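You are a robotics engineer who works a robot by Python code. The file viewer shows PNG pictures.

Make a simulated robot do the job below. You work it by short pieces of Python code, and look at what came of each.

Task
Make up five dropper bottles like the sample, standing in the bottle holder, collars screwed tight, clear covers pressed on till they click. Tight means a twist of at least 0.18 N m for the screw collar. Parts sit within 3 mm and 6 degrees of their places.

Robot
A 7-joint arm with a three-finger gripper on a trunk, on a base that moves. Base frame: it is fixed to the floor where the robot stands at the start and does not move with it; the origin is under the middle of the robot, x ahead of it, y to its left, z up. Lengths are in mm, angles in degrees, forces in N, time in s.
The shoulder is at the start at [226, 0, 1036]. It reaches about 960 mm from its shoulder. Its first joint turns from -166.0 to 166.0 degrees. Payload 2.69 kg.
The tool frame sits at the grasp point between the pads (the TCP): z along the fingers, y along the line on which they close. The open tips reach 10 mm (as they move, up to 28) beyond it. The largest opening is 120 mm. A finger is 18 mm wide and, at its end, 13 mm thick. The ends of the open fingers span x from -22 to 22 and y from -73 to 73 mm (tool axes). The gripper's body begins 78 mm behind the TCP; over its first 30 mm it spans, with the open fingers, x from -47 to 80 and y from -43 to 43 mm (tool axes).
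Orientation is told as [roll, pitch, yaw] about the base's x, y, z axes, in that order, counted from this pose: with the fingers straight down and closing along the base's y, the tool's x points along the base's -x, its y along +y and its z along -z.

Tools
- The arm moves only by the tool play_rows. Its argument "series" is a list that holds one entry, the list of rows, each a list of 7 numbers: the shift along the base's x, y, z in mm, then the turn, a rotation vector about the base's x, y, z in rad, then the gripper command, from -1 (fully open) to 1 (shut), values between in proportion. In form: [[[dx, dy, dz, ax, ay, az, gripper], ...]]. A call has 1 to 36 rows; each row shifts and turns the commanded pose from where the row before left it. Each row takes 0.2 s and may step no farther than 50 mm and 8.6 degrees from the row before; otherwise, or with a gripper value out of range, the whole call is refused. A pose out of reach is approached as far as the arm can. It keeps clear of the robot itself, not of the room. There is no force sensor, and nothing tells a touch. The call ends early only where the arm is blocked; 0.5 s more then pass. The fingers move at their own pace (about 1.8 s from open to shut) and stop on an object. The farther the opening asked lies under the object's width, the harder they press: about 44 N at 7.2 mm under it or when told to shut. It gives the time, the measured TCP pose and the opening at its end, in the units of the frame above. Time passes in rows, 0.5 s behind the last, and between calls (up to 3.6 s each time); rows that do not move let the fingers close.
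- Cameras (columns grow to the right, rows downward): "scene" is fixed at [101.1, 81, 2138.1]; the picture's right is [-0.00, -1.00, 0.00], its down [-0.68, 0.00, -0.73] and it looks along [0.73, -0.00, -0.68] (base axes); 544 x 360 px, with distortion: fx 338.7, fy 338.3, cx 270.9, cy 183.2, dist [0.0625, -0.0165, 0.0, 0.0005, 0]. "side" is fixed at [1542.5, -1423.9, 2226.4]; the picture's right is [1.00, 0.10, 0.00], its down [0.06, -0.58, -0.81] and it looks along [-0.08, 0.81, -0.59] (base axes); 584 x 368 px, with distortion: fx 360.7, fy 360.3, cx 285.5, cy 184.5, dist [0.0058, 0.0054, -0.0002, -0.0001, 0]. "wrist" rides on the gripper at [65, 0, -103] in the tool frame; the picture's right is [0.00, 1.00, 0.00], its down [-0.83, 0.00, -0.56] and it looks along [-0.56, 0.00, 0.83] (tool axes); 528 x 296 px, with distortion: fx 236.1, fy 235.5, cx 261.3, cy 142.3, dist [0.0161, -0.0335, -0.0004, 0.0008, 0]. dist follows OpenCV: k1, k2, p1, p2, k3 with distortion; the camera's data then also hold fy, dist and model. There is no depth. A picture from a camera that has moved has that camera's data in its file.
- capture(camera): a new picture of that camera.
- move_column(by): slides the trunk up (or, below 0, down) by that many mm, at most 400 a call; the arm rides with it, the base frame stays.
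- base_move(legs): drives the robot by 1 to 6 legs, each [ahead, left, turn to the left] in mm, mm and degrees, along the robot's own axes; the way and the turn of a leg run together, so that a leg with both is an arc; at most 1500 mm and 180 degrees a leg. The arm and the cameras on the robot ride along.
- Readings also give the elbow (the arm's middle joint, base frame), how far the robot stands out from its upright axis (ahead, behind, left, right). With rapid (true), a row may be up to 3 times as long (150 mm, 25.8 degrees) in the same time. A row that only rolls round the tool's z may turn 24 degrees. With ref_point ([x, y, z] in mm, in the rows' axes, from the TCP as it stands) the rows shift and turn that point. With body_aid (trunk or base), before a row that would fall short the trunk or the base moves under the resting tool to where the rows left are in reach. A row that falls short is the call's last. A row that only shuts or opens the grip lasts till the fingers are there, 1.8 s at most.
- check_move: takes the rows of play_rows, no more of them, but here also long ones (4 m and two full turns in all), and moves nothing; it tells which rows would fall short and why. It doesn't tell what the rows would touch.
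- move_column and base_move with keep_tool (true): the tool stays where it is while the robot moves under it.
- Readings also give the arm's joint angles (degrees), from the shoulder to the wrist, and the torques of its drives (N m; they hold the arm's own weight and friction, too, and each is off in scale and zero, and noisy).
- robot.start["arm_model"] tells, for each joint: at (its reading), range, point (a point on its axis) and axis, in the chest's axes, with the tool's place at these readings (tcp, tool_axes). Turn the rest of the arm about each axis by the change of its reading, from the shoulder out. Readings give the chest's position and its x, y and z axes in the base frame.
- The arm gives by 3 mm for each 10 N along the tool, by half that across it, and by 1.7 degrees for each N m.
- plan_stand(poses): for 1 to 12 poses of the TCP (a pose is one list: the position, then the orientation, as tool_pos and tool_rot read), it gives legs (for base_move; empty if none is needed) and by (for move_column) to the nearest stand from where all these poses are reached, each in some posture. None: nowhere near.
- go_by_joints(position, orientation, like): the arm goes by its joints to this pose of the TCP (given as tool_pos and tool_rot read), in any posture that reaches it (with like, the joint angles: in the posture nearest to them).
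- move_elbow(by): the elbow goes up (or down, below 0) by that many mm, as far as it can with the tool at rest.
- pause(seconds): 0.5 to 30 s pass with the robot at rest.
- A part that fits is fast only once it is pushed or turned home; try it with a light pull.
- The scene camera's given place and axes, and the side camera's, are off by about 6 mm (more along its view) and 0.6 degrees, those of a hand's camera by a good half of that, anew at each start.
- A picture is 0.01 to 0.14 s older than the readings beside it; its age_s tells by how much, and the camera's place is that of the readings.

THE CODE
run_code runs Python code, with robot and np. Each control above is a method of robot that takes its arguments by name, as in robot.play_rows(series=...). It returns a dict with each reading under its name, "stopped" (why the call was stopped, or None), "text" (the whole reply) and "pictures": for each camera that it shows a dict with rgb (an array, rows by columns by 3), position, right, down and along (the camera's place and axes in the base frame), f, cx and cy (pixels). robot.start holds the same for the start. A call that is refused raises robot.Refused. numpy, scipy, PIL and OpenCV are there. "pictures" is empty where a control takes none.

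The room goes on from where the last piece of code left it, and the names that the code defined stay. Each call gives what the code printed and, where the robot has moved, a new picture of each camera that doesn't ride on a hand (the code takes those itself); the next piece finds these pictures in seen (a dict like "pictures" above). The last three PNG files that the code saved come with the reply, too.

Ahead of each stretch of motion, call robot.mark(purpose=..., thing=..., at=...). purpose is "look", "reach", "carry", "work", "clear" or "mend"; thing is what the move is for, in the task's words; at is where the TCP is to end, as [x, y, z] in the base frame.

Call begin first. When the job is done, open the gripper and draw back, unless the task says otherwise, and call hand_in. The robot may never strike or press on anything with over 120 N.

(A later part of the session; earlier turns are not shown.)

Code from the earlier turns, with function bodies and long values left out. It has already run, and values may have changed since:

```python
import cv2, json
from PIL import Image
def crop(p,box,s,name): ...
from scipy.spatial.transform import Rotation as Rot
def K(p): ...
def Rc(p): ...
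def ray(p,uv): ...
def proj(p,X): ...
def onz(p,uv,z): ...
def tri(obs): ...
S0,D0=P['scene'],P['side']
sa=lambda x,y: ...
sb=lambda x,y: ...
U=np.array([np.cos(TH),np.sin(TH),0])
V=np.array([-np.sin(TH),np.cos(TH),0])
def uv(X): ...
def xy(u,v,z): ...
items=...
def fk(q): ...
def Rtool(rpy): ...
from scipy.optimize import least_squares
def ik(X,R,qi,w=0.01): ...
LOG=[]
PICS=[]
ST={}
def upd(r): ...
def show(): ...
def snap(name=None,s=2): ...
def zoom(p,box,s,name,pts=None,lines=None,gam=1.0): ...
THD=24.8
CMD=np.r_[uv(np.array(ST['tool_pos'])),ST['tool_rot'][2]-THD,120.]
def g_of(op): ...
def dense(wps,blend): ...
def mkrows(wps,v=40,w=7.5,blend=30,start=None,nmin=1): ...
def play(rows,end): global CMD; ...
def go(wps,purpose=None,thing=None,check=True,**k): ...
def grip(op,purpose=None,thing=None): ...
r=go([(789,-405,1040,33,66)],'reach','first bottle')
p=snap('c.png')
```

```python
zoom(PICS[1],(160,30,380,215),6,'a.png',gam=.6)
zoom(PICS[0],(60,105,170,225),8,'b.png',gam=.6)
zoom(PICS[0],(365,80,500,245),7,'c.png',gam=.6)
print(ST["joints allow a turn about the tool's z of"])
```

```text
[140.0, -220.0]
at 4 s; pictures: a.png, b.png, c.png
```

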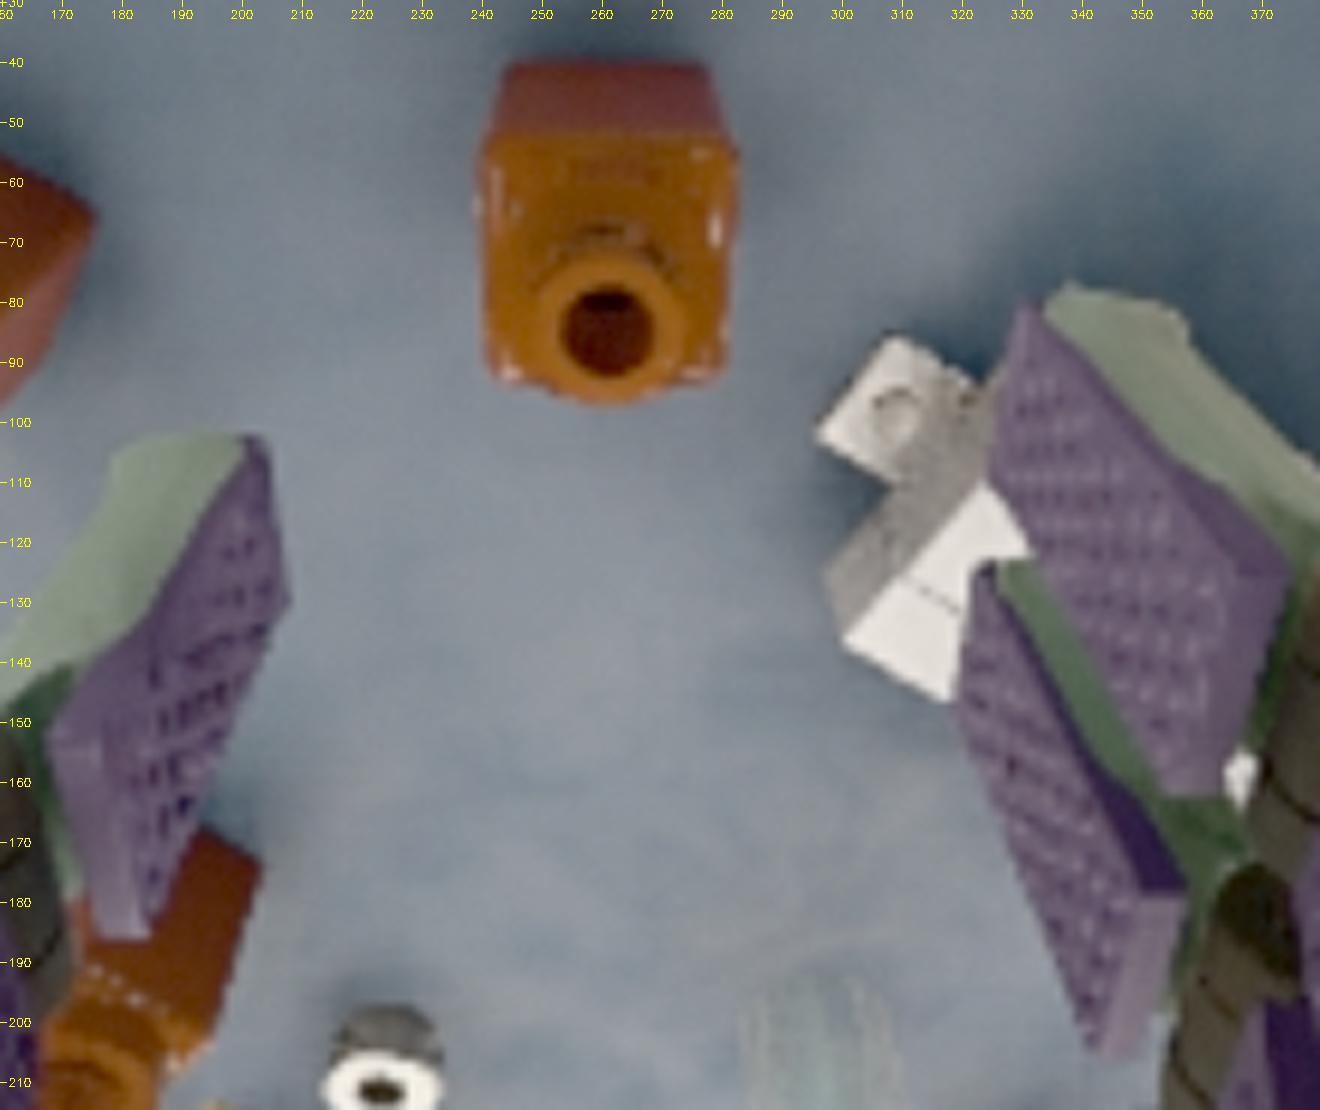

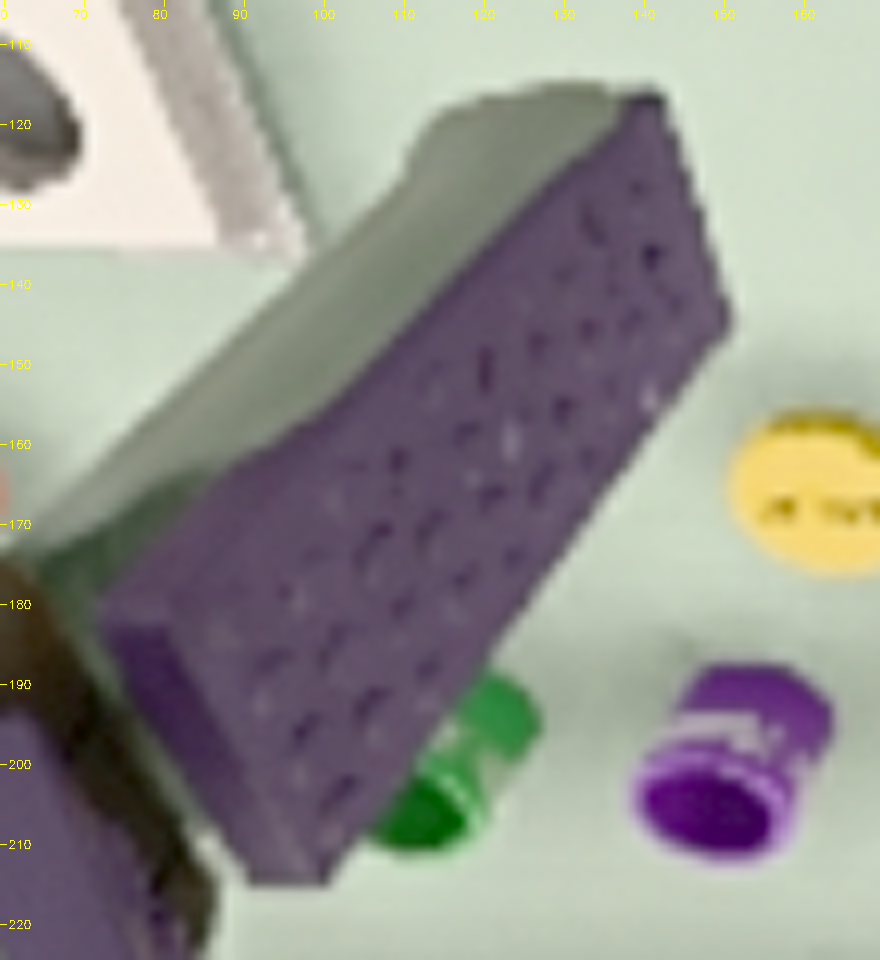

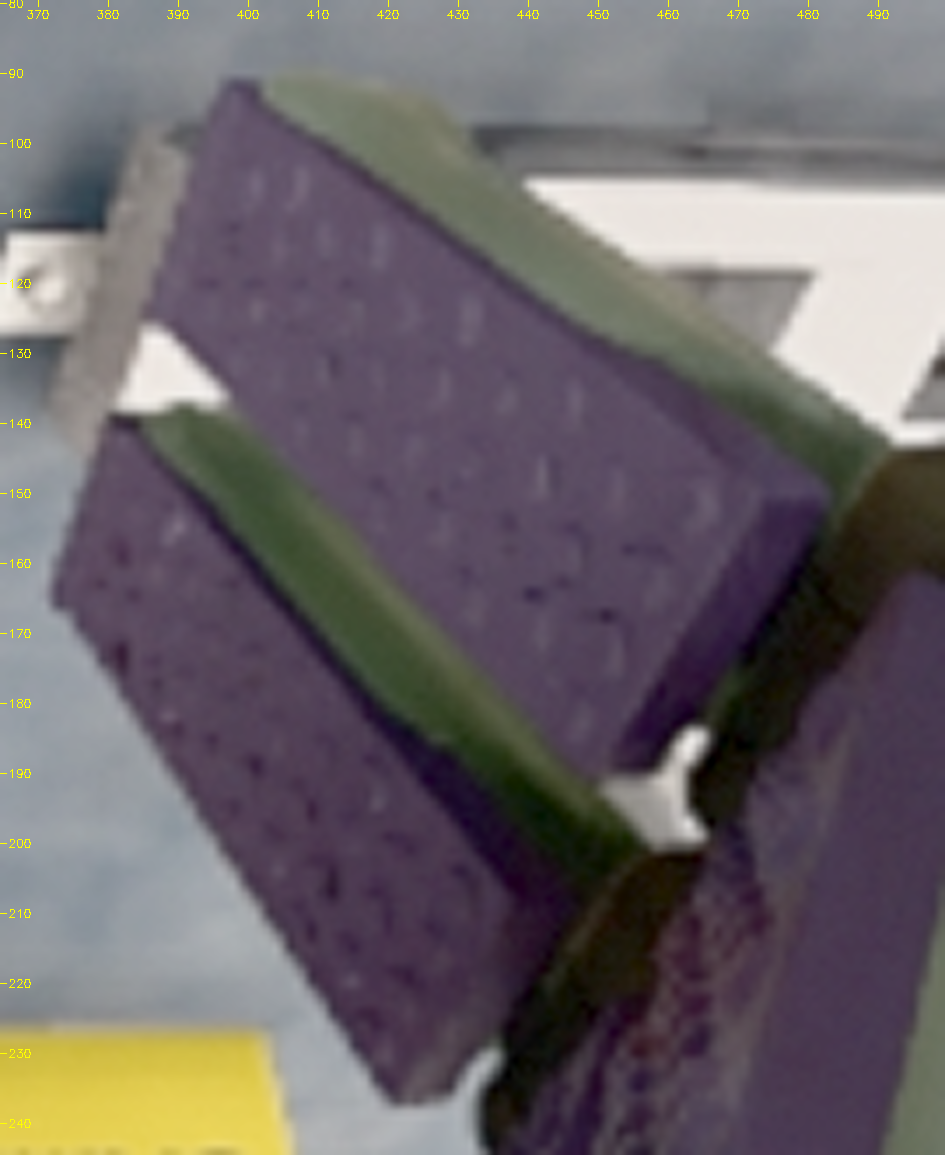

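```python
RCN=np.array([[0,1,0],[-0.8321,0,-0.5547],[-0.5547,0,0.8321]]); TCN=np.array([65,0,-103.])
KW=K(PICS[0]);DW=np.array(PICS[0]['dist'],float)
for p in PICS:
    Rt=Rtool(p['st']['tool_rot']); print(np.round(Rc(p)@Rt,4).tolist(), Rt.T@(p['position']-np.array(p['st']['tool_pos'])))
def projc(Xc):
    x=Xc[...,0]/Xc[...,2];y=Xc[...,1]/Xc[...,2];r2=x*x+y*y;k1,k2,p1,p2,k3=DW
    f=1+k1*r2+k2*r2*r2
    xd=x*f+2*p1*x*y+p2*(r2+2*x*x);yd=y*f+p1*(r2+2*y*y)+2*p2*x*y
    return np.stack([KW[0,0]*xd+KW[0,2],KW[1,1]*yd+KW[1,2]],-1)
# (finger centre x, side y, edge sign, base?, pixel)
FO={0:(120,[(0,-1,1,0,(142.5,115.6)),(0,-1,-1,0,(151.3,144.6)),(0,-1,1,1,(80,182.5)),(0,-1,-1,1,(100.5,215)),(1,1,1,0,(396.7,90.8)),(1,1,-1,0,(384.7,124.5)),(1,1,1,1,(474,150.5)),(1,1,-1,1,(450.5,190.5)),(-1,1,1,0,(380,138.7)),(-1,1,-1,0,(371.5,165.7)),(-1,1,-1,1,(421,237.3))]),
1:(65.8,[(0,-1,1,0,(203.8,102.2)),(0,-1,-1,0,(208,129.7)),(0,-1,1,1,(176.5,153.5)),(0,-1,-1,1,(185,186)),(1,1,1,0,(329.5,79.5)),(1,1,-1,0,(324,110)),(1,1,1,1,(366,125)),(1,1,-1,1,(353.5,162.5)),(-1,1,1,0,(322,123.3)),(-1,1,-1,0,(318,148.5)),(-1,1,1,1,(350,178)),(-1,1,-1,1,(342,206))])}
def ffit(x):
    R=Rot.from_rotvec(np.radians(x[:3])).as_matrix()@RCN;t=TCN+x[3:6];hw,L,sp=x[6:9];zt=x[9:];res=[]
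    for k,(op,obs) in FO.items():
        for c,sy,e,b,px in obs:
            X=np.array([c*sp+e*hw,sy*op/2,zt[k]-b*L]);res+=list((projc(R@(X-t))-px)/.6)
    return np.r_[res,x[:3]/.35,x[3:6]/3,(zt[0]-10)/.5,(sp-13)/.5]
s=least_squares(ffit,np.r_[np.zeros(6),9,38,13,10,24]);print(np.round(s.x,2).tolist(),np.sqrt(np.diag(np.linalg.inv(s.jac.T@s.jac))).round(2).tolist());print(s.fun)
print(uv(tri([(PICS[0],(338.8,144.5)),(PICS[1],(261,84.7))])[0]),tri([(PICS[0],(338.8,144.5)),(PICS[1],(261,84.7))])[1])
```

```text
[[0.0064, 1.0, 0.0016], [-0.8322, 0.0062, -0.5544], [-0.5544, 0.0022, 0.8323]] [  63.7   -0.5 -102.8]
[[0.0055, 1.0, 0.0015], [-0.8313, 0.0054, -0.5558], [-0.5558, 0.0018, 0.8313]] [  64.2    0.3 -101.1]
[-0.79, -0.69, 0.16, -5.21, -3.5, 9.14, 8.35, 47.29, 12.6, 9.75, 25.04] [0.14, 0.15, 0.06, 0.22, 0.32, 0.57, 0.06, 0.21, 0.08, 0.49, 0.52]
[-1.3 -1.1 -1.8 -1.4  0.5 -1.9 -1.9  2.6  0.1  0.9  2.3 -1.9 -0.4 -1.4 -1.6  0.7  2.1 -1.5  2.  -4.   0.2  0.9  0.5  0.6 -0.6 -0.4  4.6  0.2  2.6
  1.2  0.3  1.3  1.   0.  -3.2 -1.  -0.2  0.3  0.5  0.5  0.3 -1.3 -2.1  2.3 -2.   3.1 -2.3 -2.   0.4 -1.7 -1.2  3.  -0.5 -0.8]
[ 786.5 -406.6  969. ] [0.4, 0.4]
at 4 s; pictures: none, as the robot has not moved
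```

```python
def ffit(x):
    R=Rot.from_rotvec(np.radians(x[:3])).as_matrix()@RCN;t=TCN+x[3:6];hw,L,sp,hw2=x[6:10];res=[]
    for k,(op,obs) in FO.items():
        zt,dy,dyb=x[10+3*k:13+3*k]
        for c,sy,e,b,px in obs:
            X=np.array([c*sp+e*(hw2 if b else hw),sy*(op/2+(dyb if b else dy)),zt-b*L]);res+=list((projc(R@(X-t))-px)/.5)
    return np.r_[res,x[:3]/.35,x[3:6]/2.5,(x[10]-10)/.7,(sp-13)/.3]
s=least_squares(ffit,np.r_[np.zeros(6),9,38,13,9,10,0,0,24,0,0]);print(np.round(s.x,2).tolist(),'\n',np.sqrt(np.diag(np.linalg.inv(s.jac.T@s.jac))).round(2).tolist());print(s.fun)
```

```text
[0.2, -0.31, 0.1, 0.39, -2.8, 4.75, 9.21, 48.36, 13.51, 8.84, 9.63, 2.68, 4.55, 26.15, 1.67, 3.14] 
 [0.2, 0.13, 0.05, 1.04, 0.32, 1.7, 0.17, 0.79, 0.21, 0.16, 0.69, 0.96, 1.0, 0.79, 0.54, 0.56]
[ 0.4  0.1  1.1  1.4  0.  -1.1 -2.3  1.5 -0.4  0.7  1.  -0.   0.   0.3 -1.8  0.8  1.  -0.9  0.1 -2.4 -0.4 -0.7  0.9  0.3  0.4  0.8  0.8 -0.  -0.6
 -0.8  0.3 -0.1  0.8  0.8 -1.2 -1.1  2.2 -1.2  0.3  0.  -0.1 -0.6 -0.5  1.5 -0.3  0.8  0.6 -0.9  0.3  0.2 -1.1  1.9 -0.5  1.7]
at 4 s; pictures: none, as the robot has not moved
```

```python
from scipy.ndimage import map_coordinates, gaussian_filter
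import scipy.sparse as sp_
RT=np.array([U,V,[0,0,1.]])   # base -> table
RCG=Rot.from_matrix([Rc(p)@Rtool(p['st']['tool_rot']) for p in PICS]).mean().as_matrix(); TCG=np.array([64.2,-0.3,-102.2])
PAR={}
def par(n,v,sig=1e3,force=False):
    if force or n not in PAR: PAR[n]=[float(v),float(v),float(sig)]
def val(): return {k:v[0] for k,v in PAR.items()}
for n,v,sg in [('rx',0,.35),('ry',0,.35),('rz',0,.35),('tx',0,2.5),('ty',0,2.5),('tz',0,2.5),('fs',0,.003)]: par(n,v,sg)
def prep(p):
    if 'Rt' in p: return
    R=Rc(p).T@RCG; t=(np.array(p['st']['tool_pos'])+p['position']-R@TCG)/2
    p['Rt']=RT@R;p['tt']=RT@t
    for a in 'xyz': par(f"p{p['id']}{a}",0,.55); par(f"p{p['id']}r{a}",0,.06)
    p['f32']=gaussian_filter((p['rgb']/255.)**0.7*255,(.5,.5,0))
def rv(d):
    return cv2.Rodrigues(np.radians(np.array(d,float)))[0]
def toolpose(p,v):
    i=p['id']; return rv([v[f'p{i}rx'],v[f'p{i}ry'],v[f'p{i}rz']])@p['Rt'], p['tt']+[v[f'p{i}x'],v[f'p{i}y'],v[f'p{i}z']]
def handeye(v): return rv([v['rx'],v['ry'],v['rz']])@RCN, TCN+[v['tx'],v['ty'],v['tz']]
def pj(p,X,v,tool=False):
    X=np.asarray(X,float)
    if not tool:
        R,t=toolpose(p,v); X=(X-t)@R
    Rh,th=handeye(v); Xc=(X-th)@Rh.T
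    return projc(Xc*[1+v['fs'],1+v['fs'],1])
def bk(p,px,z,v=None,tool=False):
    v=v or val(); prep(p); v=val() if f"p{p['id']}x" not in v else v
    n=cv2.undistortPoints(np.array([[px]],float),KW,DW)[0,0]/(1+v['fs']);Rh,th=handeye(v);d=Rh.T@np.r_[n,1];o=th
    if not tool:
        R,t=toolpose(p,v);d=R@d;o=R@o+t
    return o+d*(z-o[2])/d[2]
OBS={}   # key -> dict(p,fn,t,px,n,sig,tool)
class Rec(dict):
    def __init__(s,d): super().__init__(d); s.used=set()
    def __getitem__(s,k): s.used.add(k); return super().__getitem__(k)
def addpt(key,p,fn,px,sig=.5,tool=False):
    prep(p);OBS[(p['id'],key)]=dict(p=p,fn=lambda v,t:np.array([fn(v)],float),t=None,px=np.array([px],float),n=None,sig=sig,tool=tool)
def addedge(key,p,fn,ts,pol=0,win=3,sig=.6,tool=False,thr=4):
    prep(p);o=dict(p=p,fn=fn,ts=np.array(ts,float),pol=pol,win=win,sig=sig,tool=tool,thr=thr);OBS[(p['id'],key)]=o;findedge(o,val())
def findedge(o,v,win=None):
    win=win or o['win'];p=o['p'];ts=o['ts'];a=pj(p,o['fn'](v,ts),v,o['tool']);b=pj(p,o['fn'](v,ts+1e-3),v,o['tool'])
    tg=(b-a);tg/=np.linalg.norm(tg,axis=1)[:,None];n=np.c_[-tg[:,1],tg[:,0]]
    s=np.arange(-win-1,win+1.01,.125);Q=a[:,None]+s[None,:,None]*n[:,None]
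    I=np.stack([map_coordinates(p['f32'][...,c],[Q[...,1],Q[...,0]],order=3,mode='nearest') for c in range(3)],-1)
    G=np.gradient(I,.125,axis=1)
    g=np.linalg.norm(G,axis=2)/1.732 if o['pol']==0 else o['pol']*G.mean(2)
    ok=np.zeros(len(ts),bool);off=np.zeros(len(ts))
    for i in range(len(ts)):
        gi=g[i];pk=[j for j in range(8,len(s)-8) if gi[j]>=gi[j-1] and gi[j]>gi[j+1] and gi[j]>o['thr']]
        if pk and 2<a[i,0]<525 and 2<a[i,1]<293:
            j=max(pk,key=lambda j:gi[j]*np.exp(-.5*(s[j]/win)**2));ok[i]=True
            off[i]=s[j]+.125*.5*(gi[j-1]-gi[j+1])/(gi[j-1]-2*gi[j]+gi[j+1])
    o['t']=ts[ok];o['px']=(a+off[:,None]*n)[ok];o['n']=n[ok]
def resid(o,v):
    if o['t'] is not None and len(o['t'])==0: return np.zeros(0)
    d=pj(o['p'],o['fn'](v,o['t']),v,o['tool'])-o['px']
    return (d.ravel() if o['n'] is None else (d*o['n']).sum(1))
COV={}
def solve(keys=None,free=None,it=8,refind=0,rwin=1.5,quiet=False):
    obs=[OBS[k] for k in (keys or OBS)]
    for rep in range(refind+1):
        v=val()
        if rep:
            for o in obs:
                if 'ts' in o and (keys or o['p']['id']>=FRESH): findedge(o,v,rwin)
        used=[]
        for o in obs:
            rc=Rec(v);resid(o,rc);used.append([n for n in rc.used if PAR[n][2]>0 and (free is None or free(n))])
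        names=sorted(set(sum(used,[])));ix={n:i for i,n in enumerate(names)};N=len(names)
        sg=np.array([PAR[n][2] for n in names]);mu=np.array([PAR[n][1] for n in names])
        for k in range(it):
            x=np.array([v[n] for n in names]);H=np.diag(1/sg**2);g=(x-mu)/sg**2
            for o,us in zip(obs,used):
                r=resid(o,v)
                if len(r)==0 or not us: continue
                J=[]
                for n in us:
                    h=1e-5 if n=='fs' else 1e-3;v[n]+=h;J.append((resid(o,v)-r)/h);v[n]-=h
                J=np.array(J).T;w=1/o['sig']**2/(1+(r/(o.get('c',1.0) if o['n'] is not None else 3))**2)
                id_=[ix[n] for n in us];H[np.ix_(id_,id_)]+=J.T@(J*w[:,None]);g[id_]+=J.T@(r*w)
            dx=-np.linalg.solve(H,g)
            for n,d in zip(names,dx): v[n]+=d
            if np.abs(dx).max()<.01: break
        for n in names: PAR[n][0]=v[n]
    for n,sd in zip(names,np.sqrt(np.diag(np.linalg.inv(H)))): COV[n]=sd
    if not quiet:
        bad={k:round(float(np.sqrt(np.mean(resid(OBS[k],v)**2))),2) for k in (keys or OBS) if len(resid(OBS[k],v)) and np.sqrt(np.mean(resid(OBS[k],v)**2))>.8}
        print('bad',bad)
FRESH=0
def rep(*pre):
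    print('  '.join(f"{n}={PAR[n][0]:.2f}({COV.get(n,0):.2f})" for n in PAR if any(n==q or (q.endswith('*') and n.startswith(q[:-1])) for q in pre)))
def overlay(p,box,s,name,gam=.6,extra=None):
    v=val();L=[];Q=[]
    for k,o in OBS.items():
        if k[0]!=p['id']: continue
        if o['t'] is None: Q+=list(o['px']);a=pj(p,o['fn'](v,None),v,o['tool'])[0];L.append([a-[.7,.7],a+[.7,.7],a,a+[.7,-.7],a-[.7,-.7]])
        else:
            L.append(pj(p,o['fn'](v,o['ts']),v,o['tool']))
            for q in o['px']: L.append([q-[.1,0],q+[.1,0],q+[0,.1]])
    zoom(p,box,s,name,pts=Q,lines=L+(extra or []),gam=gam)
def circ(c,zf,rn):
    return lambda v,t:np.c_[v[c+'u']+v[rn]*np.cos(t),v[c+'v']+v[rn]*np.sin(t),np.full(len(t),zf(v))]
def seg(fa,fb): return lambda v,t:np.array(fa(v))[None]*(1-t[:,None])+np.array(fb(v))[None]*t[:,None]
def loc(c,a,b,z):
    def f(v):
        y=np.radians(v[c+'a']);A=a(v) if callable(a) else a;B=b(v) if callable(b) else b
        return [v[c+'u']+A*np.cos(y)-B*np.sin(y),v[c+'v']+A*np.sin(y)+B*np.cos(y),z(v)]
    return f
FULL=np.linspace(0,2*np.pi,24,endpoint=False)
# finger observations
for n,v_,sg in [('fhw',9,1),('fL',48,5),('fsp',13,.3),('fhw2',9,1),('fz0',10,.7),('fd0',0,5),('fb0',0,5),('fz1',26,5),('fd1',0,5),('fb1',0,5)]: par(n,v_,sg)
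for k,(op,obs) in FO.items():
    for j,(c,sy,e,b,px) in enumerate(obs):
        addpt(f'f{j}',PICS[k],(lambda c,sy,e,b,k,op:lambda v:[c*v['fsp']+e*(v['fhw2'] if b else v['fhw']),sy*(op/2+(v[f'fb{k}'] if b else v[f'fd{k}'])),v[f'fz{k}']-b*v['fL']])(c,sy,e,b,k,op),px,sig=.9,tool=True)
solve();rep('rx','ry','rz','tx','ty','tz','f*')
zoom(PICS[1],(40,35,200,285),5,'a.png',gam=.6)
zoom(PICS[1],(160,185,380,296),6,'b.png',gam=.8)
zoom(PICS[1],(400,130,528,250),8,'c.png',gam=1)
```

```text
bad {(0, 'f3'): 1.0, (0, 'f9'): 0.97, (1, 'f7'): 0.82}
rx=0.03(0.27)  ry=-0.21(0.21)  rz=0.08(0.09)  tx=-0.10(1.04)  ty=-2.56(0.49)  tz=4.76(1.67)  fs=0.00(0.00)  fhw=9.16(0.21)  fL=48.44(0.82)  fsp=13.39(0.20)  fhw2=8.79(0.19)  fz0=9.63(0.68)  fd0=2.52(0.94)  fb0=4.24(0.97)  fz1=26.10(0.81)  fd1=1.59(0.56)  fb1=3.00(0.55)
at 4 s; pictures: a.png, b.png, c.png
```

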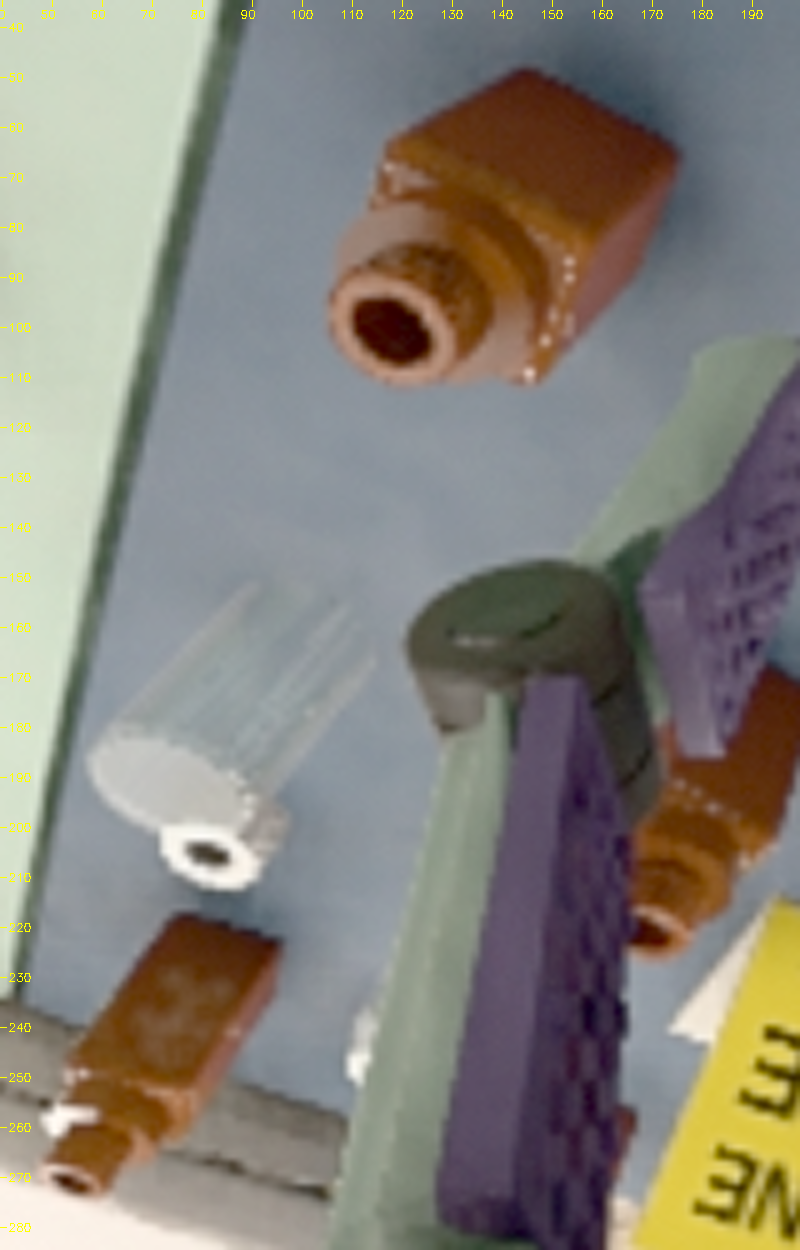

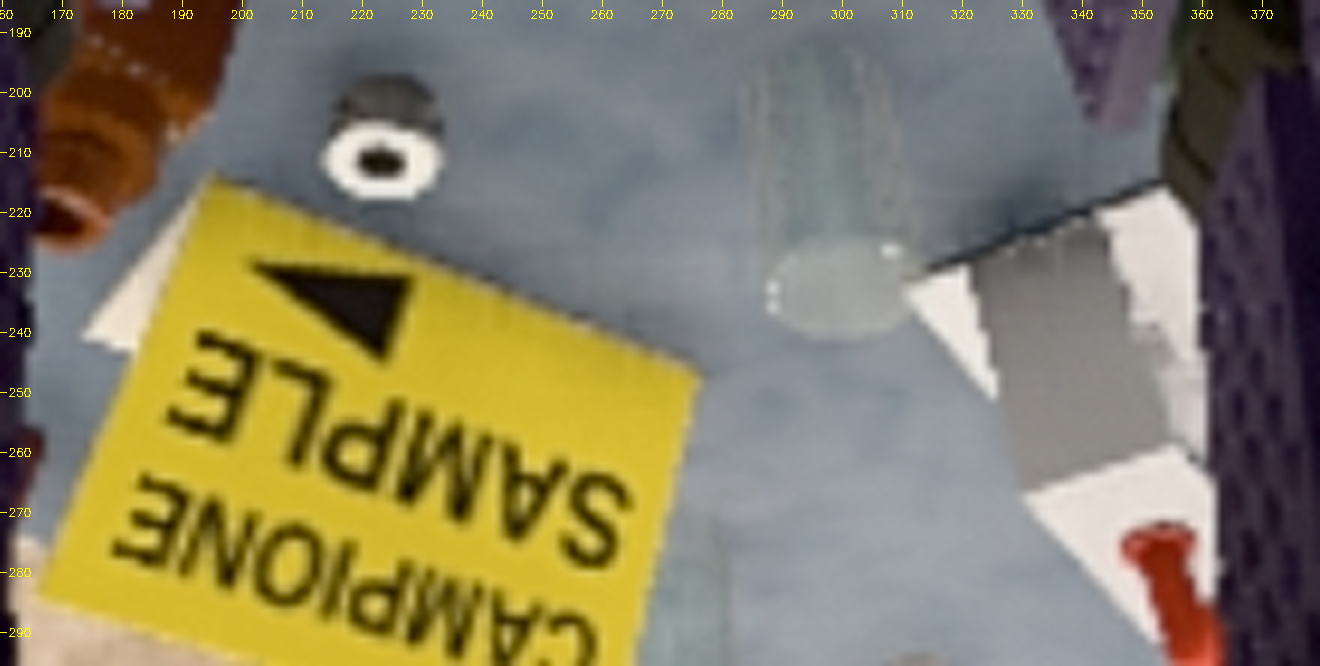

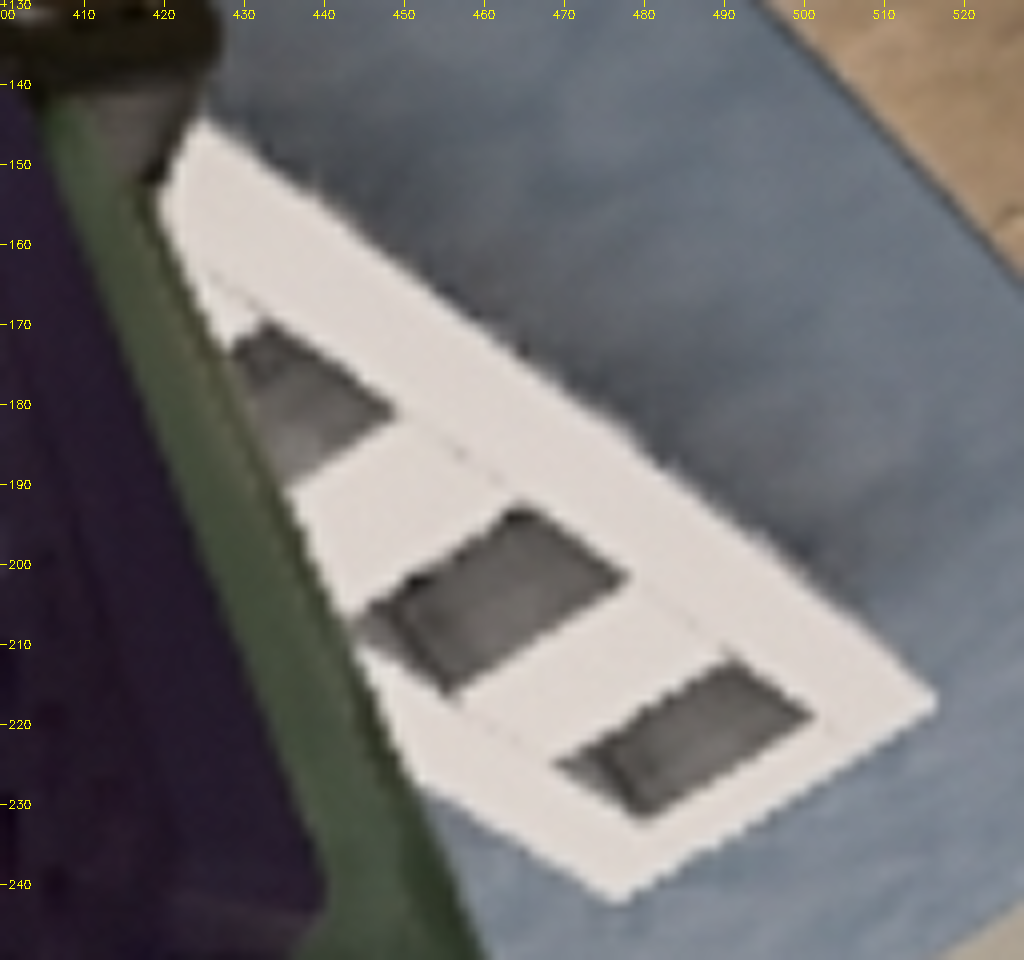

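```python
par('zt',885,20)
for n,v_ in [('bH',83),('bw',17.5),('bri',6),('bro',10),('bh',55),('brs',15.5),('bhs',66),('cH',18),('cro',13),('cri',5.5)]: par(n,v_,10)
for n,(a,b,c) in {'b1':(787,-406,33),'b2':(862,-494,1.6),'b3':(981,-405,-8),'b4':(1216,-364,11),'b5':(1186,-506,1)}.items():
    par(n+'u',a);par(n+'v',b);par(n+'a',c)
for n,(a,b) in {'c1':(1175,-10),'c2':(1230,-64),'c3':(1008,-329),'c4':(1199,-438),'c5':(1113,-510)}.items(): par(n+'u',a);par(n+'v',b)
for n,v_ in [('hu',797),('hv',-134),('ha',0),('hp',74.5),('hs',19),('hH',30),('hl',186),('hw',38)]: par(n,v_)
ZT=lambda v:v['zt']; ZB=lambda v:v['zt']+v['bH']; ZH=lambda v:v['zt']+v['hH']; ZC=lambda v:v['zt']+v['cH']
def bcorner(b,i,j,z=ZT): return loc(b,lambda v:i*v['bw'],lambda v:j*v['bw'],z)
def pock(k,i,j,z=ZH): return loc('h',lambda v:i*v['hs'],lambda v:(3-k)*v['hp']+j*v['hs'],z)
def hcor(i,j,z=ZH): return loc('h',lambda v:i*v['hw'],lambda v:j*v['hl'],z)
def ctr(c,z): return lambda v:[v[c+'u'],v[c+'v'],z(v)]
def freept(n,X=None):
    if X is not None:
        for a,x in zip('uvz',X): par(n+a,x)
    return lambda v:[v[n+'u'],v[n+'v'],v[n+'z']]
p0,p1=PICS[:2]
for b,(A,B) in {'b1':((309.6,111),(329.8,100.3)),'b2':((254.3,144.8),(276,144.5)),'b3':((302.5,195.3),(320,197.3)),'b5':((250,255.8),(264.6,255.7)),'b4':((306.6,263.8),(320.3,262.4))}.items():
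    addpt(b+'A',p0,bcorner(b,-1,-1),A,1);addpt(b+'B',p0,bcorner(b,-1,1),B,1)
for b,(A,B) in {'b1':((244,40),(277.5,39.7)),'b2':((144.7,47.7),(176.3,65.2)),'b5':((75.5,217),(96.3,222.6))}.items():
    addpt(b+'A',p1,bcorner(b,-1,-1),A,1);addpt(b+'B',p1,bcorner(b,-1,1),B,1)
for p,b,px in [(p0,'b1',(338.8,144.5)),(p0,'b2',(266.2,187.2)),(p0,'b3',(317.3,239)),(p1,'b1',(261,84.7)),(p1,'b2',(118,99.7)),(p1,'b5',(54.5,270.5))]: addpt(b+'m',p,ctr(b,ZB),px,.4)
for p,c,px in [(p0,'c3',(346.4,217.3)),(p0,'c5',(253.6,248)),(p0,'c4',(285,268.4)),(p1,'c3',(223.1,211.3)),(p1,'c5',(81.3,205))]: addpt(c+'m',p,ctr(c,ZC),px,.4)
for n,X,a,b in [('s1',(1030,-330,887),(326.3,225.6),(195,213.3)),('s2',(1070,-330,978),(332.8,281),(165.8,284.3)),('s3',(1100,-330,887),(319,249),(173,241)),('s4',(1040,-310,900),(335.8,234),(200.7,228.5))]:
    f=freept(n,X);addpt(n,p0,f,a,.7);addpt(n,p1,f,b,.7)
for key,f,px in [('a',pock(1,-1,-1),(491.3,211.5)),('b',pock(1,-1,1),(501.7,219)),('c',pock(1,1,1),(480,232.2)),('d',pock(1,1,-1),(468.3,224.8)),
  ('e',pock(2,-1,-1),(464.6,192.3)),('f',pock(2,-1,1),(478.3,201.6)),('g',pock(2,1,1),(455.3,217)),('h',pock(3,-1,-1),(432.7,169.4)),('i',pock(3,-1,1),(449.3,181)),
  ('j',hcor(-1,1),(517,217.3)),('k',hcor(1,1),(476.6,242.8)),('l',hcor(1,-1),(300,136.6))]: addpt('h'+key,p1,f,px,.7)
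addpt('ha',p0,pock(4,-1,1),(481,118.5),.7)
f=freept('scr',(797,-335,890));addpt('scr',p0,f,(370.3,120),.7);addpt('scr',p1,f,(309,98.7),.7)
solve();rep('rx','ry','rz','tx','ty','tz','zt','b*','h*','c*','scr*')
for p in (p0,p1):
    for b in ('b1','b2'):
        addedge(b+'ri',p,circ(b,ZB,'bri'),FULL,pol=-1,win=2)
        addedge(b+'ro',p,circ(b,ZB,'bro'),np.linspace(-1,1,9)+(.5 if b=='b1' else -.3),pol=0,win=2)
    addedge('c3ro',p,circ('c3',ZC,'cro'),FULL,pol=1,win=2);addedge('c3ri',p,circ('c3',ZC,'cri'),FULL,pol=-1,win=2)
solve(refind=2);rep('rx','ry','rz','tx','ty','tz','zt','b*','h*','c*')
v=val()
ex=[pj(p1,[bcorner(b,i,j,lambda v:v['zt']+v['bh'])(v) for i,j in [(1,1),(1,-1),(-1,-1),(-1,1),(1,1)]],v) for b in ('b1','b2')]+[pj(p1,circ(b,lambda v:v['zt']+v['bhs'],'brs')(v,np.linspace(0,6.3,40)),v) for b in ('b1','b2')]
overlay(p1,(100,30,290,120),7,'a.png',extra=ex)
```

```text
bad {(0, 'f3'): 1.0, (0, 'f9'): 0.97, (1, 'f7'): 0.81}
rx=-0.01(0.16)  ry=-0.17(0.16)  rz=0.08(0.09)  tx=-0.25(0.94)  ty=-2.46(0.37)  tz=4.82(1.48)  zt=882.67(3.06)  bH=80.10(1.06)  bw=16.85(0.34)  bri=6.00(0.00)  bro=10.00(0.00)  bh=55.00(0.00)  brs=15.50(0.00)  bhs=66.00(0.00)  cH=15.71(3.83)  cro=13.00(0.00)  cri=5.50(0.00)  b1u=787.53(1.23)  b1v=-407.92(0.86)  b1a=33.01(1.51)  b2u=859.82(1.76)  b2v=-495.62(0.77)  b2a=0.31(1.66)  b3u=979.05(2.86)  b3v=-407.71(1.29)  b3a=-7.93(4.10)  b4u=1212.39(5.93)  b4v=-367.74(4.03)  b4a=10.93(10.98)  b5u=1181.17(4.98)  b5v=-506.57(1.60)  b5a=6.56(3.24)  c1u=1175.00(0.00)  c1v=-10.00(0.00)  c2u=1230.00(0.00)  c2v=-64.00(0.00)  c3u=1003.70(5.05)  c3v=-334.37(2.43)  c4u=1191.18(8.07)  c4v=-442.66(1.87)  c5u=1106.75(6.72)  c5v=-516.88(1.62)  hu=796.19(1.74)  hv=-137.81(5.13)  ha=-0.37(0.22)  hp=74.43(1.48)  hs=18.40(0.40)  hH=27.82(4.10)  hl=188.85(3.24)  hw=35.66(0.82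)  scru=795.16(2.11)  scrv=-337.04(2.55)  scrz=884.63(5.45)
bad {(0, 'f3'): 0.99, (0, 'f9'): 0.97, (1, 'f7'): 0.8}
rx=-0.01(0.15)  ry=-0.15(0.15)  rz=0.08(0.09)  tx=-0.24(0.92)  ty=-2.42(0.35)  tz=4.80(1.46)  zt=882.57(2.76)  bH=80.16(1.01)  bw=16.87(0.33)  bri=9.24(0.11)  bro=10.08(0.17)  bh=55.00(0.00)  brs=15.50(0.00)  bhs=66.00(0.00)  cH=16.27(3.19)  cro=5.57(0.20)  cri=5.50(0.00)  b1u=787.49(1.15)  b1v=-408.03(0.79)  b1a=32.97(1.46)  b2u=860.07(1.59)  b2v=-495.37(0.70)  b2a=1.01(1.61)  b3u=979.18(2.55)  b3v=-407.78(1.24)  b3a=-7.94(4.09)  b4u=1212.59(5.56)  b4v=-367.87(4.00)  b4a=10.94(10.97)  b5u=1181.46(4.43)  b5v=-506.69(1.51)  b5a=6.63(3.21)  c1u=1175.00(0.00)  c1v=-10.00(0.00)  c2u=1230.00(0.00)  c2v=-64.00(0.00)  c3u=1004.10(4.57)  c3v=-334.23(2.15)  c4u=1190.35(7.32)  c4v=-442.92(1.77)  c5u=1106.12(6.16)  c5v=-516.89(1.58)  hu=796.15(1.70)  hv=-138.18(5.03)  ha=-0.37(0.21)  hp=74.30(1.45)  hs=18.38(0.39)  hH=28.04(3.83)  hl=188.61(3.16)  hw=35.62(0.81)
at 4 s; pictures: a.png
```

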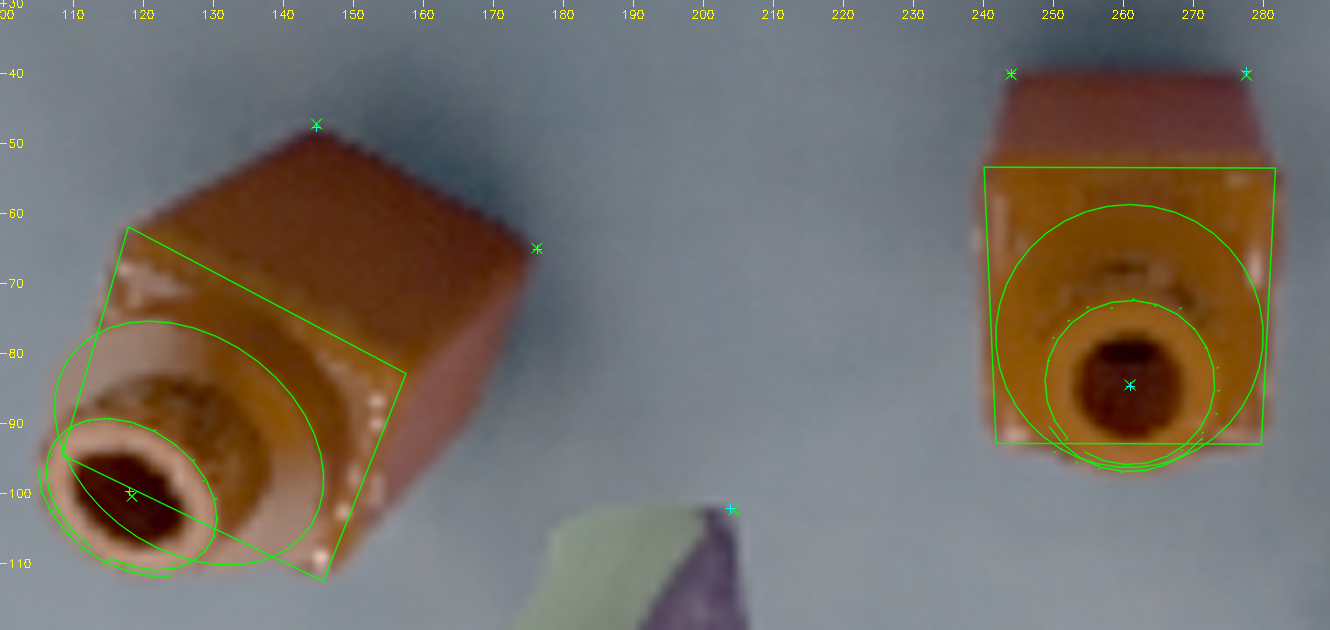

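```python
for k,o in OBS.items():
    if 'ts' in o and o['pol']: o['pol']*=-1
for n,x in [('bri',6),('cro',13),('cri',5.5)]: PAR[n][0]=x
for o in OBS.values():
    if 'ts' in o: findedge(o,val())
solve(refind=1);rep('zt','bH','bri','bro','cro','cri','b1*')
def offs(p=None):
    p=p or PICS[-1];prep(p);R,t=toolpose(p,val());c=p['st']['cmd']
    yaw=np.degrees(np.arctan2(-R[1,0],-R[0,0]))
    return np.r_[t-c[:3],(yaw-c[3]+180)%360-180]
def tilt(p=None):
    p=p or PICS[-1];prep(p);R,t=toolpose(p,val());return np.degrees(R[:2,2])
print(offs(),tilt())
v=val();T=np.array([v['b1u'],v['b1v'],948,v['b1a']])-offs()
r=go([(T[0],T[1],1000,T[3],56),(*T,48)],'reach','first bottle',v=35)
p=snap('c.png')
```

```text
bad {(0, 'f3'): 0.96, (0, 'f9'): 0.96}
zt=882.30(2.69)  bH=80.59(1.00)  bri=5.88(0.08)  bro=9.68(0.16)  cro=14.30(0.27)  cri=5.58(0.20)  b1u=788.02(1.14)  b1v=-407.84(0.77)  b1a=32.99(1.46)
[-1.3 -0.5 -0.9  0.1] [-0.1  0.2]
t 5.8 stop None pos [889.1 -39.6 949.4] uv [ 790.5 -408.9  949.4] rot [-0.1, -0.2, 57.9] open 52.8 
  q [-31.7, 103.3, 66.8, 135.8, 64.2, 96.0, 39.1] tq [-1.24, 10.42, -6.24, -4.13, -0.1, -0.02, -0.01] elbow [ 867.3  -57.6 1132.1]
  cmd [ 789.3 -407.4  948.9   32.9   48. ] meas-cmd [ 1.2 -1.5  0.5] 0.19 rows 5
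pic 2 [ 854.6  -95.1 1051.2]
at 6 s; pictures: scene, side, c.png
```

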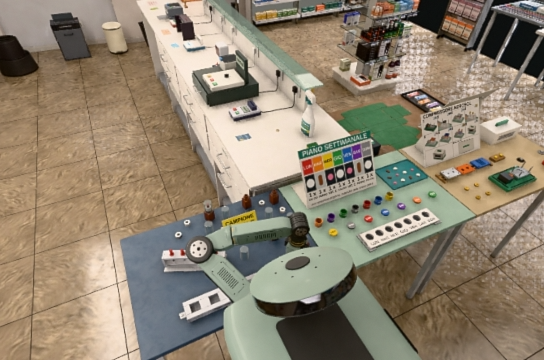

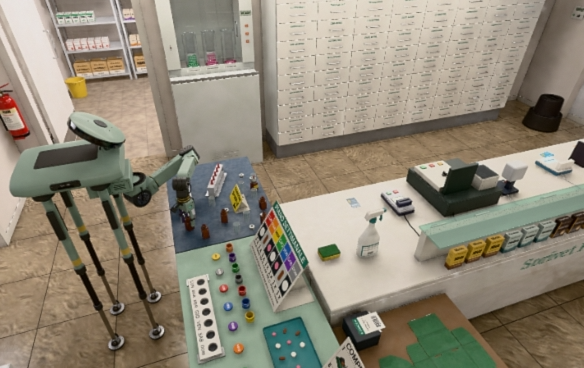

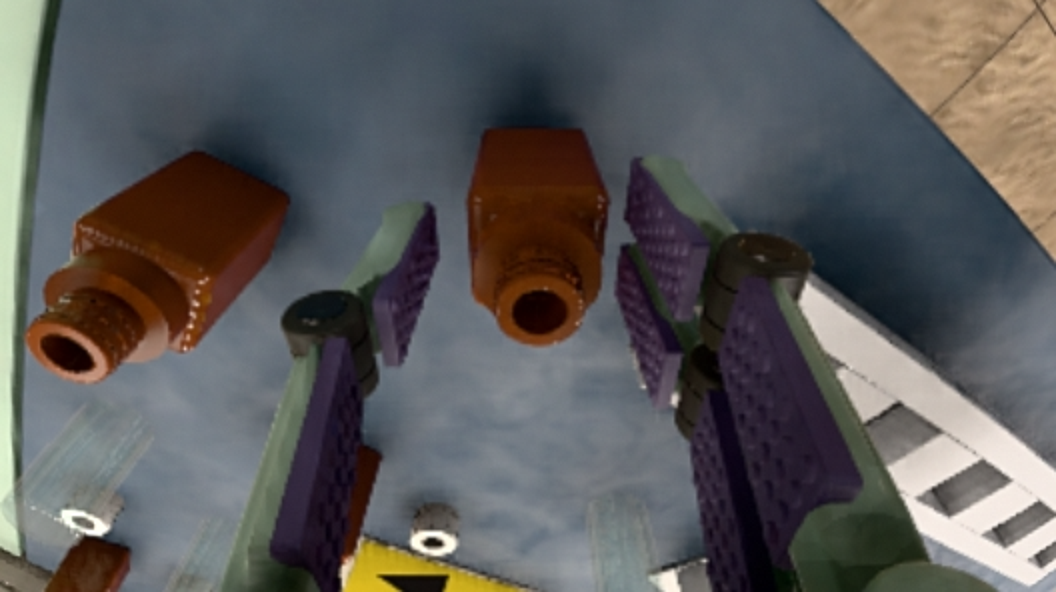

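```python
def bedges(p,b,which='',win=3,tool=False):
    addedge(b+'ri',p,circ(b,ZB,'bri'),FULL,pol=1,win=win,tool=tool)
    T=np.linspace(.2,.8,7)
    for w in which.split():
        (i,j),(k,l)={'-u':((-1,-1),(-1,1)),'+u':((1,-1),(1,1)),'-v':((-1,-1),(1,-1)),'+v':((-1,1),(1,1))}[w]
        addedge(b+w,p,seg(bcorner(b,i,j),bcorner(b,k,l)),T,win=win,tool=tool)
def hedges(p,ks,win=2,sides='abcd',T=np.linspace(.15,.85,6)):
    for k in ks:
        for nm,((i,j),(m,l)) in zip('abcd',[((-1,-1),(1,-1)),((1,-1),(1,1)),((1,1),(-1,1)),((-1,1),(-1,-1))]):
            if nm in sides: addedge(f'pk{k}{nm}',p,seg(pock(k,i,j),pock(k,m,l)),T,pol=1,win=win)
def cedges(p,c,win=2):
    addedge(c+'ro',p,circ(c,ZC,'cro'),FULL,pol=-1,win=win);addedge(c+'ri',p,circ(c,ZC,'cri'),FULL,pol=1,win=win)
p2=PICS[2];prep(p2)
for b,px in [('b1',(270,155.5)),('b2',(32.3,175.3))]: addpt(b+'m',p2,ctr(b,ZB),px,1.5)
addpt('c3m',p2,ctr('c3',ZC),(216.8,270.3),1);addpt('c5m',p2,ctr('c5',ZC),(41.8,259.8),1)
solve()
for p in (p0,p1,p2):
    bedges(p,'b1','-u',2);bedges(p,'b2','-u +v' if p is not p0 else '-u',2)
cedges(p2,'c3');hedges(p1,[1,2]);hedges(p2,[1,2],4)
solve(refind=2);rep('rx','ry','rz','tx','ty','tz','zt','b*','h*','c3*','cH','cr*','p2*')
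overlay(p2,(0,50,320,200),4,'a.png');overlay(p2,(400,170,528,296),7,'b.png',gam=1)
R,t=toolpose(p2,val());v=val();print('bottle in tool',(np.array([v['b1u'],v['b1v'],v['zt']])-t)@R,offs(),tilt())
```

```text
bad {(0, 'f3'): 0.95, (0, 'f9'): 0.97, (2, 'b2m'): 1.46}
bad {(0, 'f3'): 0.93, (0, 'f9'): 0.99, (1, 'f6'): 0.86, (1, 'b2A'): 0.83, (2, 'b2m'): 1.02}
rx=0.00(0.09)  ry=-0.00(0.12)  rz=0.07(0.09)  tx=-0.32(0.83)  ty=-2.07(0.28)  tz=4.95(1.43)  zt=884.28(1.93)  bH=80.30(0.56)  bw=17.30(0.20)  bri=6.00(0.05)  bro=9.63(0.15)  bh=55.00(0.00)  brs=15.50(0.00)  bhs=66.00(0.00)  cH=16.75(1.04)  cro=14.09(0.17)  cri=5.51(0.14)  b1u=787.25(0.89)  b1v=-408.75(0.60)  b1a=32.57(0.81)  b2u=859.37(1.14)  b2v=-495.93(0.59)  b2a=1.96(0.73)  b3u=977.58(1.90)  b3v=-409.11(1.05)  b3a=-8.08(3.95)  b4u=1211.40(4.53)  b4v=-369.50(3.85)  b4a=11.11(10.67)  b5u=1179.83(3.25)  b5v=-507.84(1.33)  b5a=7.20(3.09)  c3u=1002.16(1.90)  c3v=-336.04(1.17)  hu=795.92(1.04)  hv=-140.13(2.30)  ha=-0.49(0.17)  hp=74.06(0.75)  hs=18.11(0.18)  hH=27.34(1.37)  hl=187.65(1.62)  hw=35.67(0.65)  p2x=-0.07(0.38)  p2rx=-0.03(0.05)  p2y=0.41(0.37)  p2ry=-0.00(0.05)  p2z=-0.32(0.46)  p2rz=0.03(0.04)
bottle in tool [ 3.   1.4 64.8] [ 0.9 -1.2  0.2  0.2] [0.3 0.2]
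at 6 s; pictures: a.png, b.png
```

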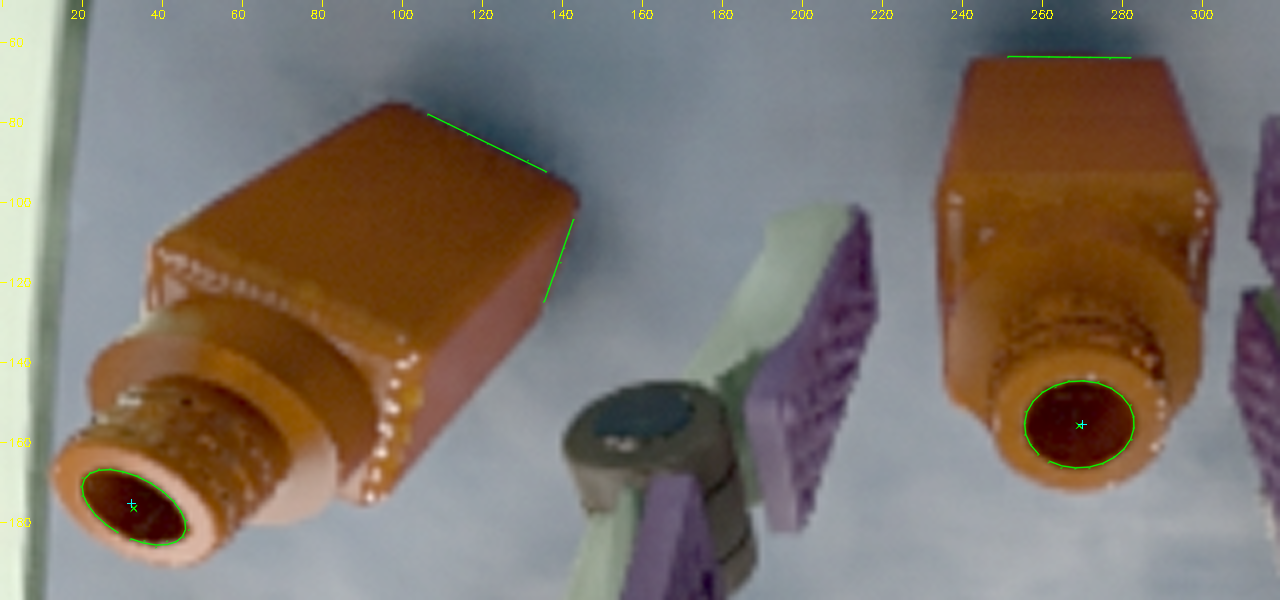

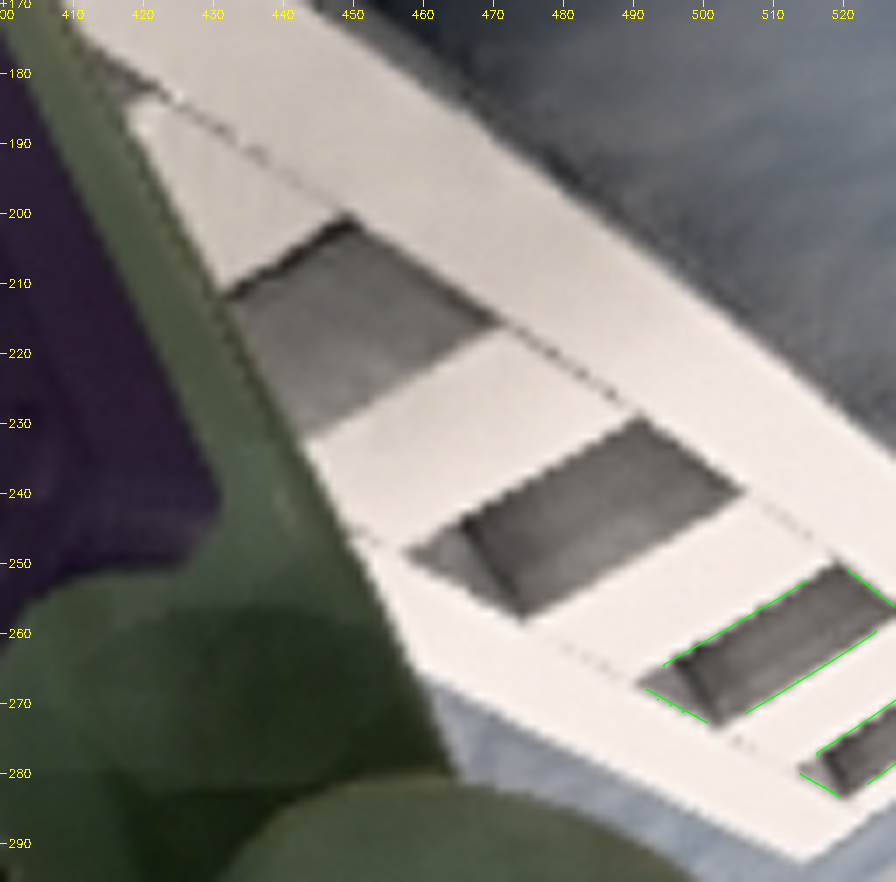

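```python
hedges(p2,[3],2);hedges(p2,[4],2,'cd');solve(refind=1)
grip(26,'reach','first bottle')
p3=snap('a.png')
v=val();H=lambda k:np.array(loc('h',0,lambda v:(3-k)*v['hp'],ZH)(val()))
print(H(1))
h=H(1);yaw=90+v['ha']
r=go([(CMD[0],CMD[1],1012,CMD[3]),(h[0],h[1]+2,1008,yaw),(h[0],h[1]+2,992,yaw)],'carry','first bottle',blend=[35,12],v=45)
p4=snap('c.png')
```

```text
bad {(0, 'f3'): 0.93, (0, 'f9'): 0.99, (1, 'f6'): 0.86, (1, 'b2A'): 0.84, (2, 'b2m'): 1.01}
t 6.8 stop None pos [889.  -39.6 949.4] uv [ 790.4 -408.8  949.4] rot [-0.1, -0.3, 57.9] open 36.0 
  q [-31.7, 103.4, 66.8, 135.8, 64.2, 96.0, 39.1] tq [-1.29, 10.45, -6.71, -4.75, -0.08, -0.01, 0.06] elbow [ 867.3  -57.6 1132.1]
  cmd [ 789.3 -407.4  948.9   32.9   26. ] meas-cmd [ 1.1 -1.5  0.5] 0.19 rows 1
pic 3 [ 854.5  -95.  1051.2]
[797.4   9.  911.2]
t 9.9 stop None pos [719.3 346.  992.6] uv [798.1  12.4 992.6] rot [0.0, 0.0, 114.0] open 36.0 
  q [-111.6, 106.4, 64.2, 127.1, 61.0, 99.3, 69.5] tq [-1.68, 10.51, -7.46, -4.6, -0.09, 0.0, 0.0] elbow [ 456.7  112.  1152.9]
  cmd [797.4  11.  992.   89.4  26. ] meas-cmd [0.7 1.3 0.6] -0.23 rows 13
pic 4 [ 746.   287.3 1093.4]
at 10 s; pictures: scene, side, a.png, c.png
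```

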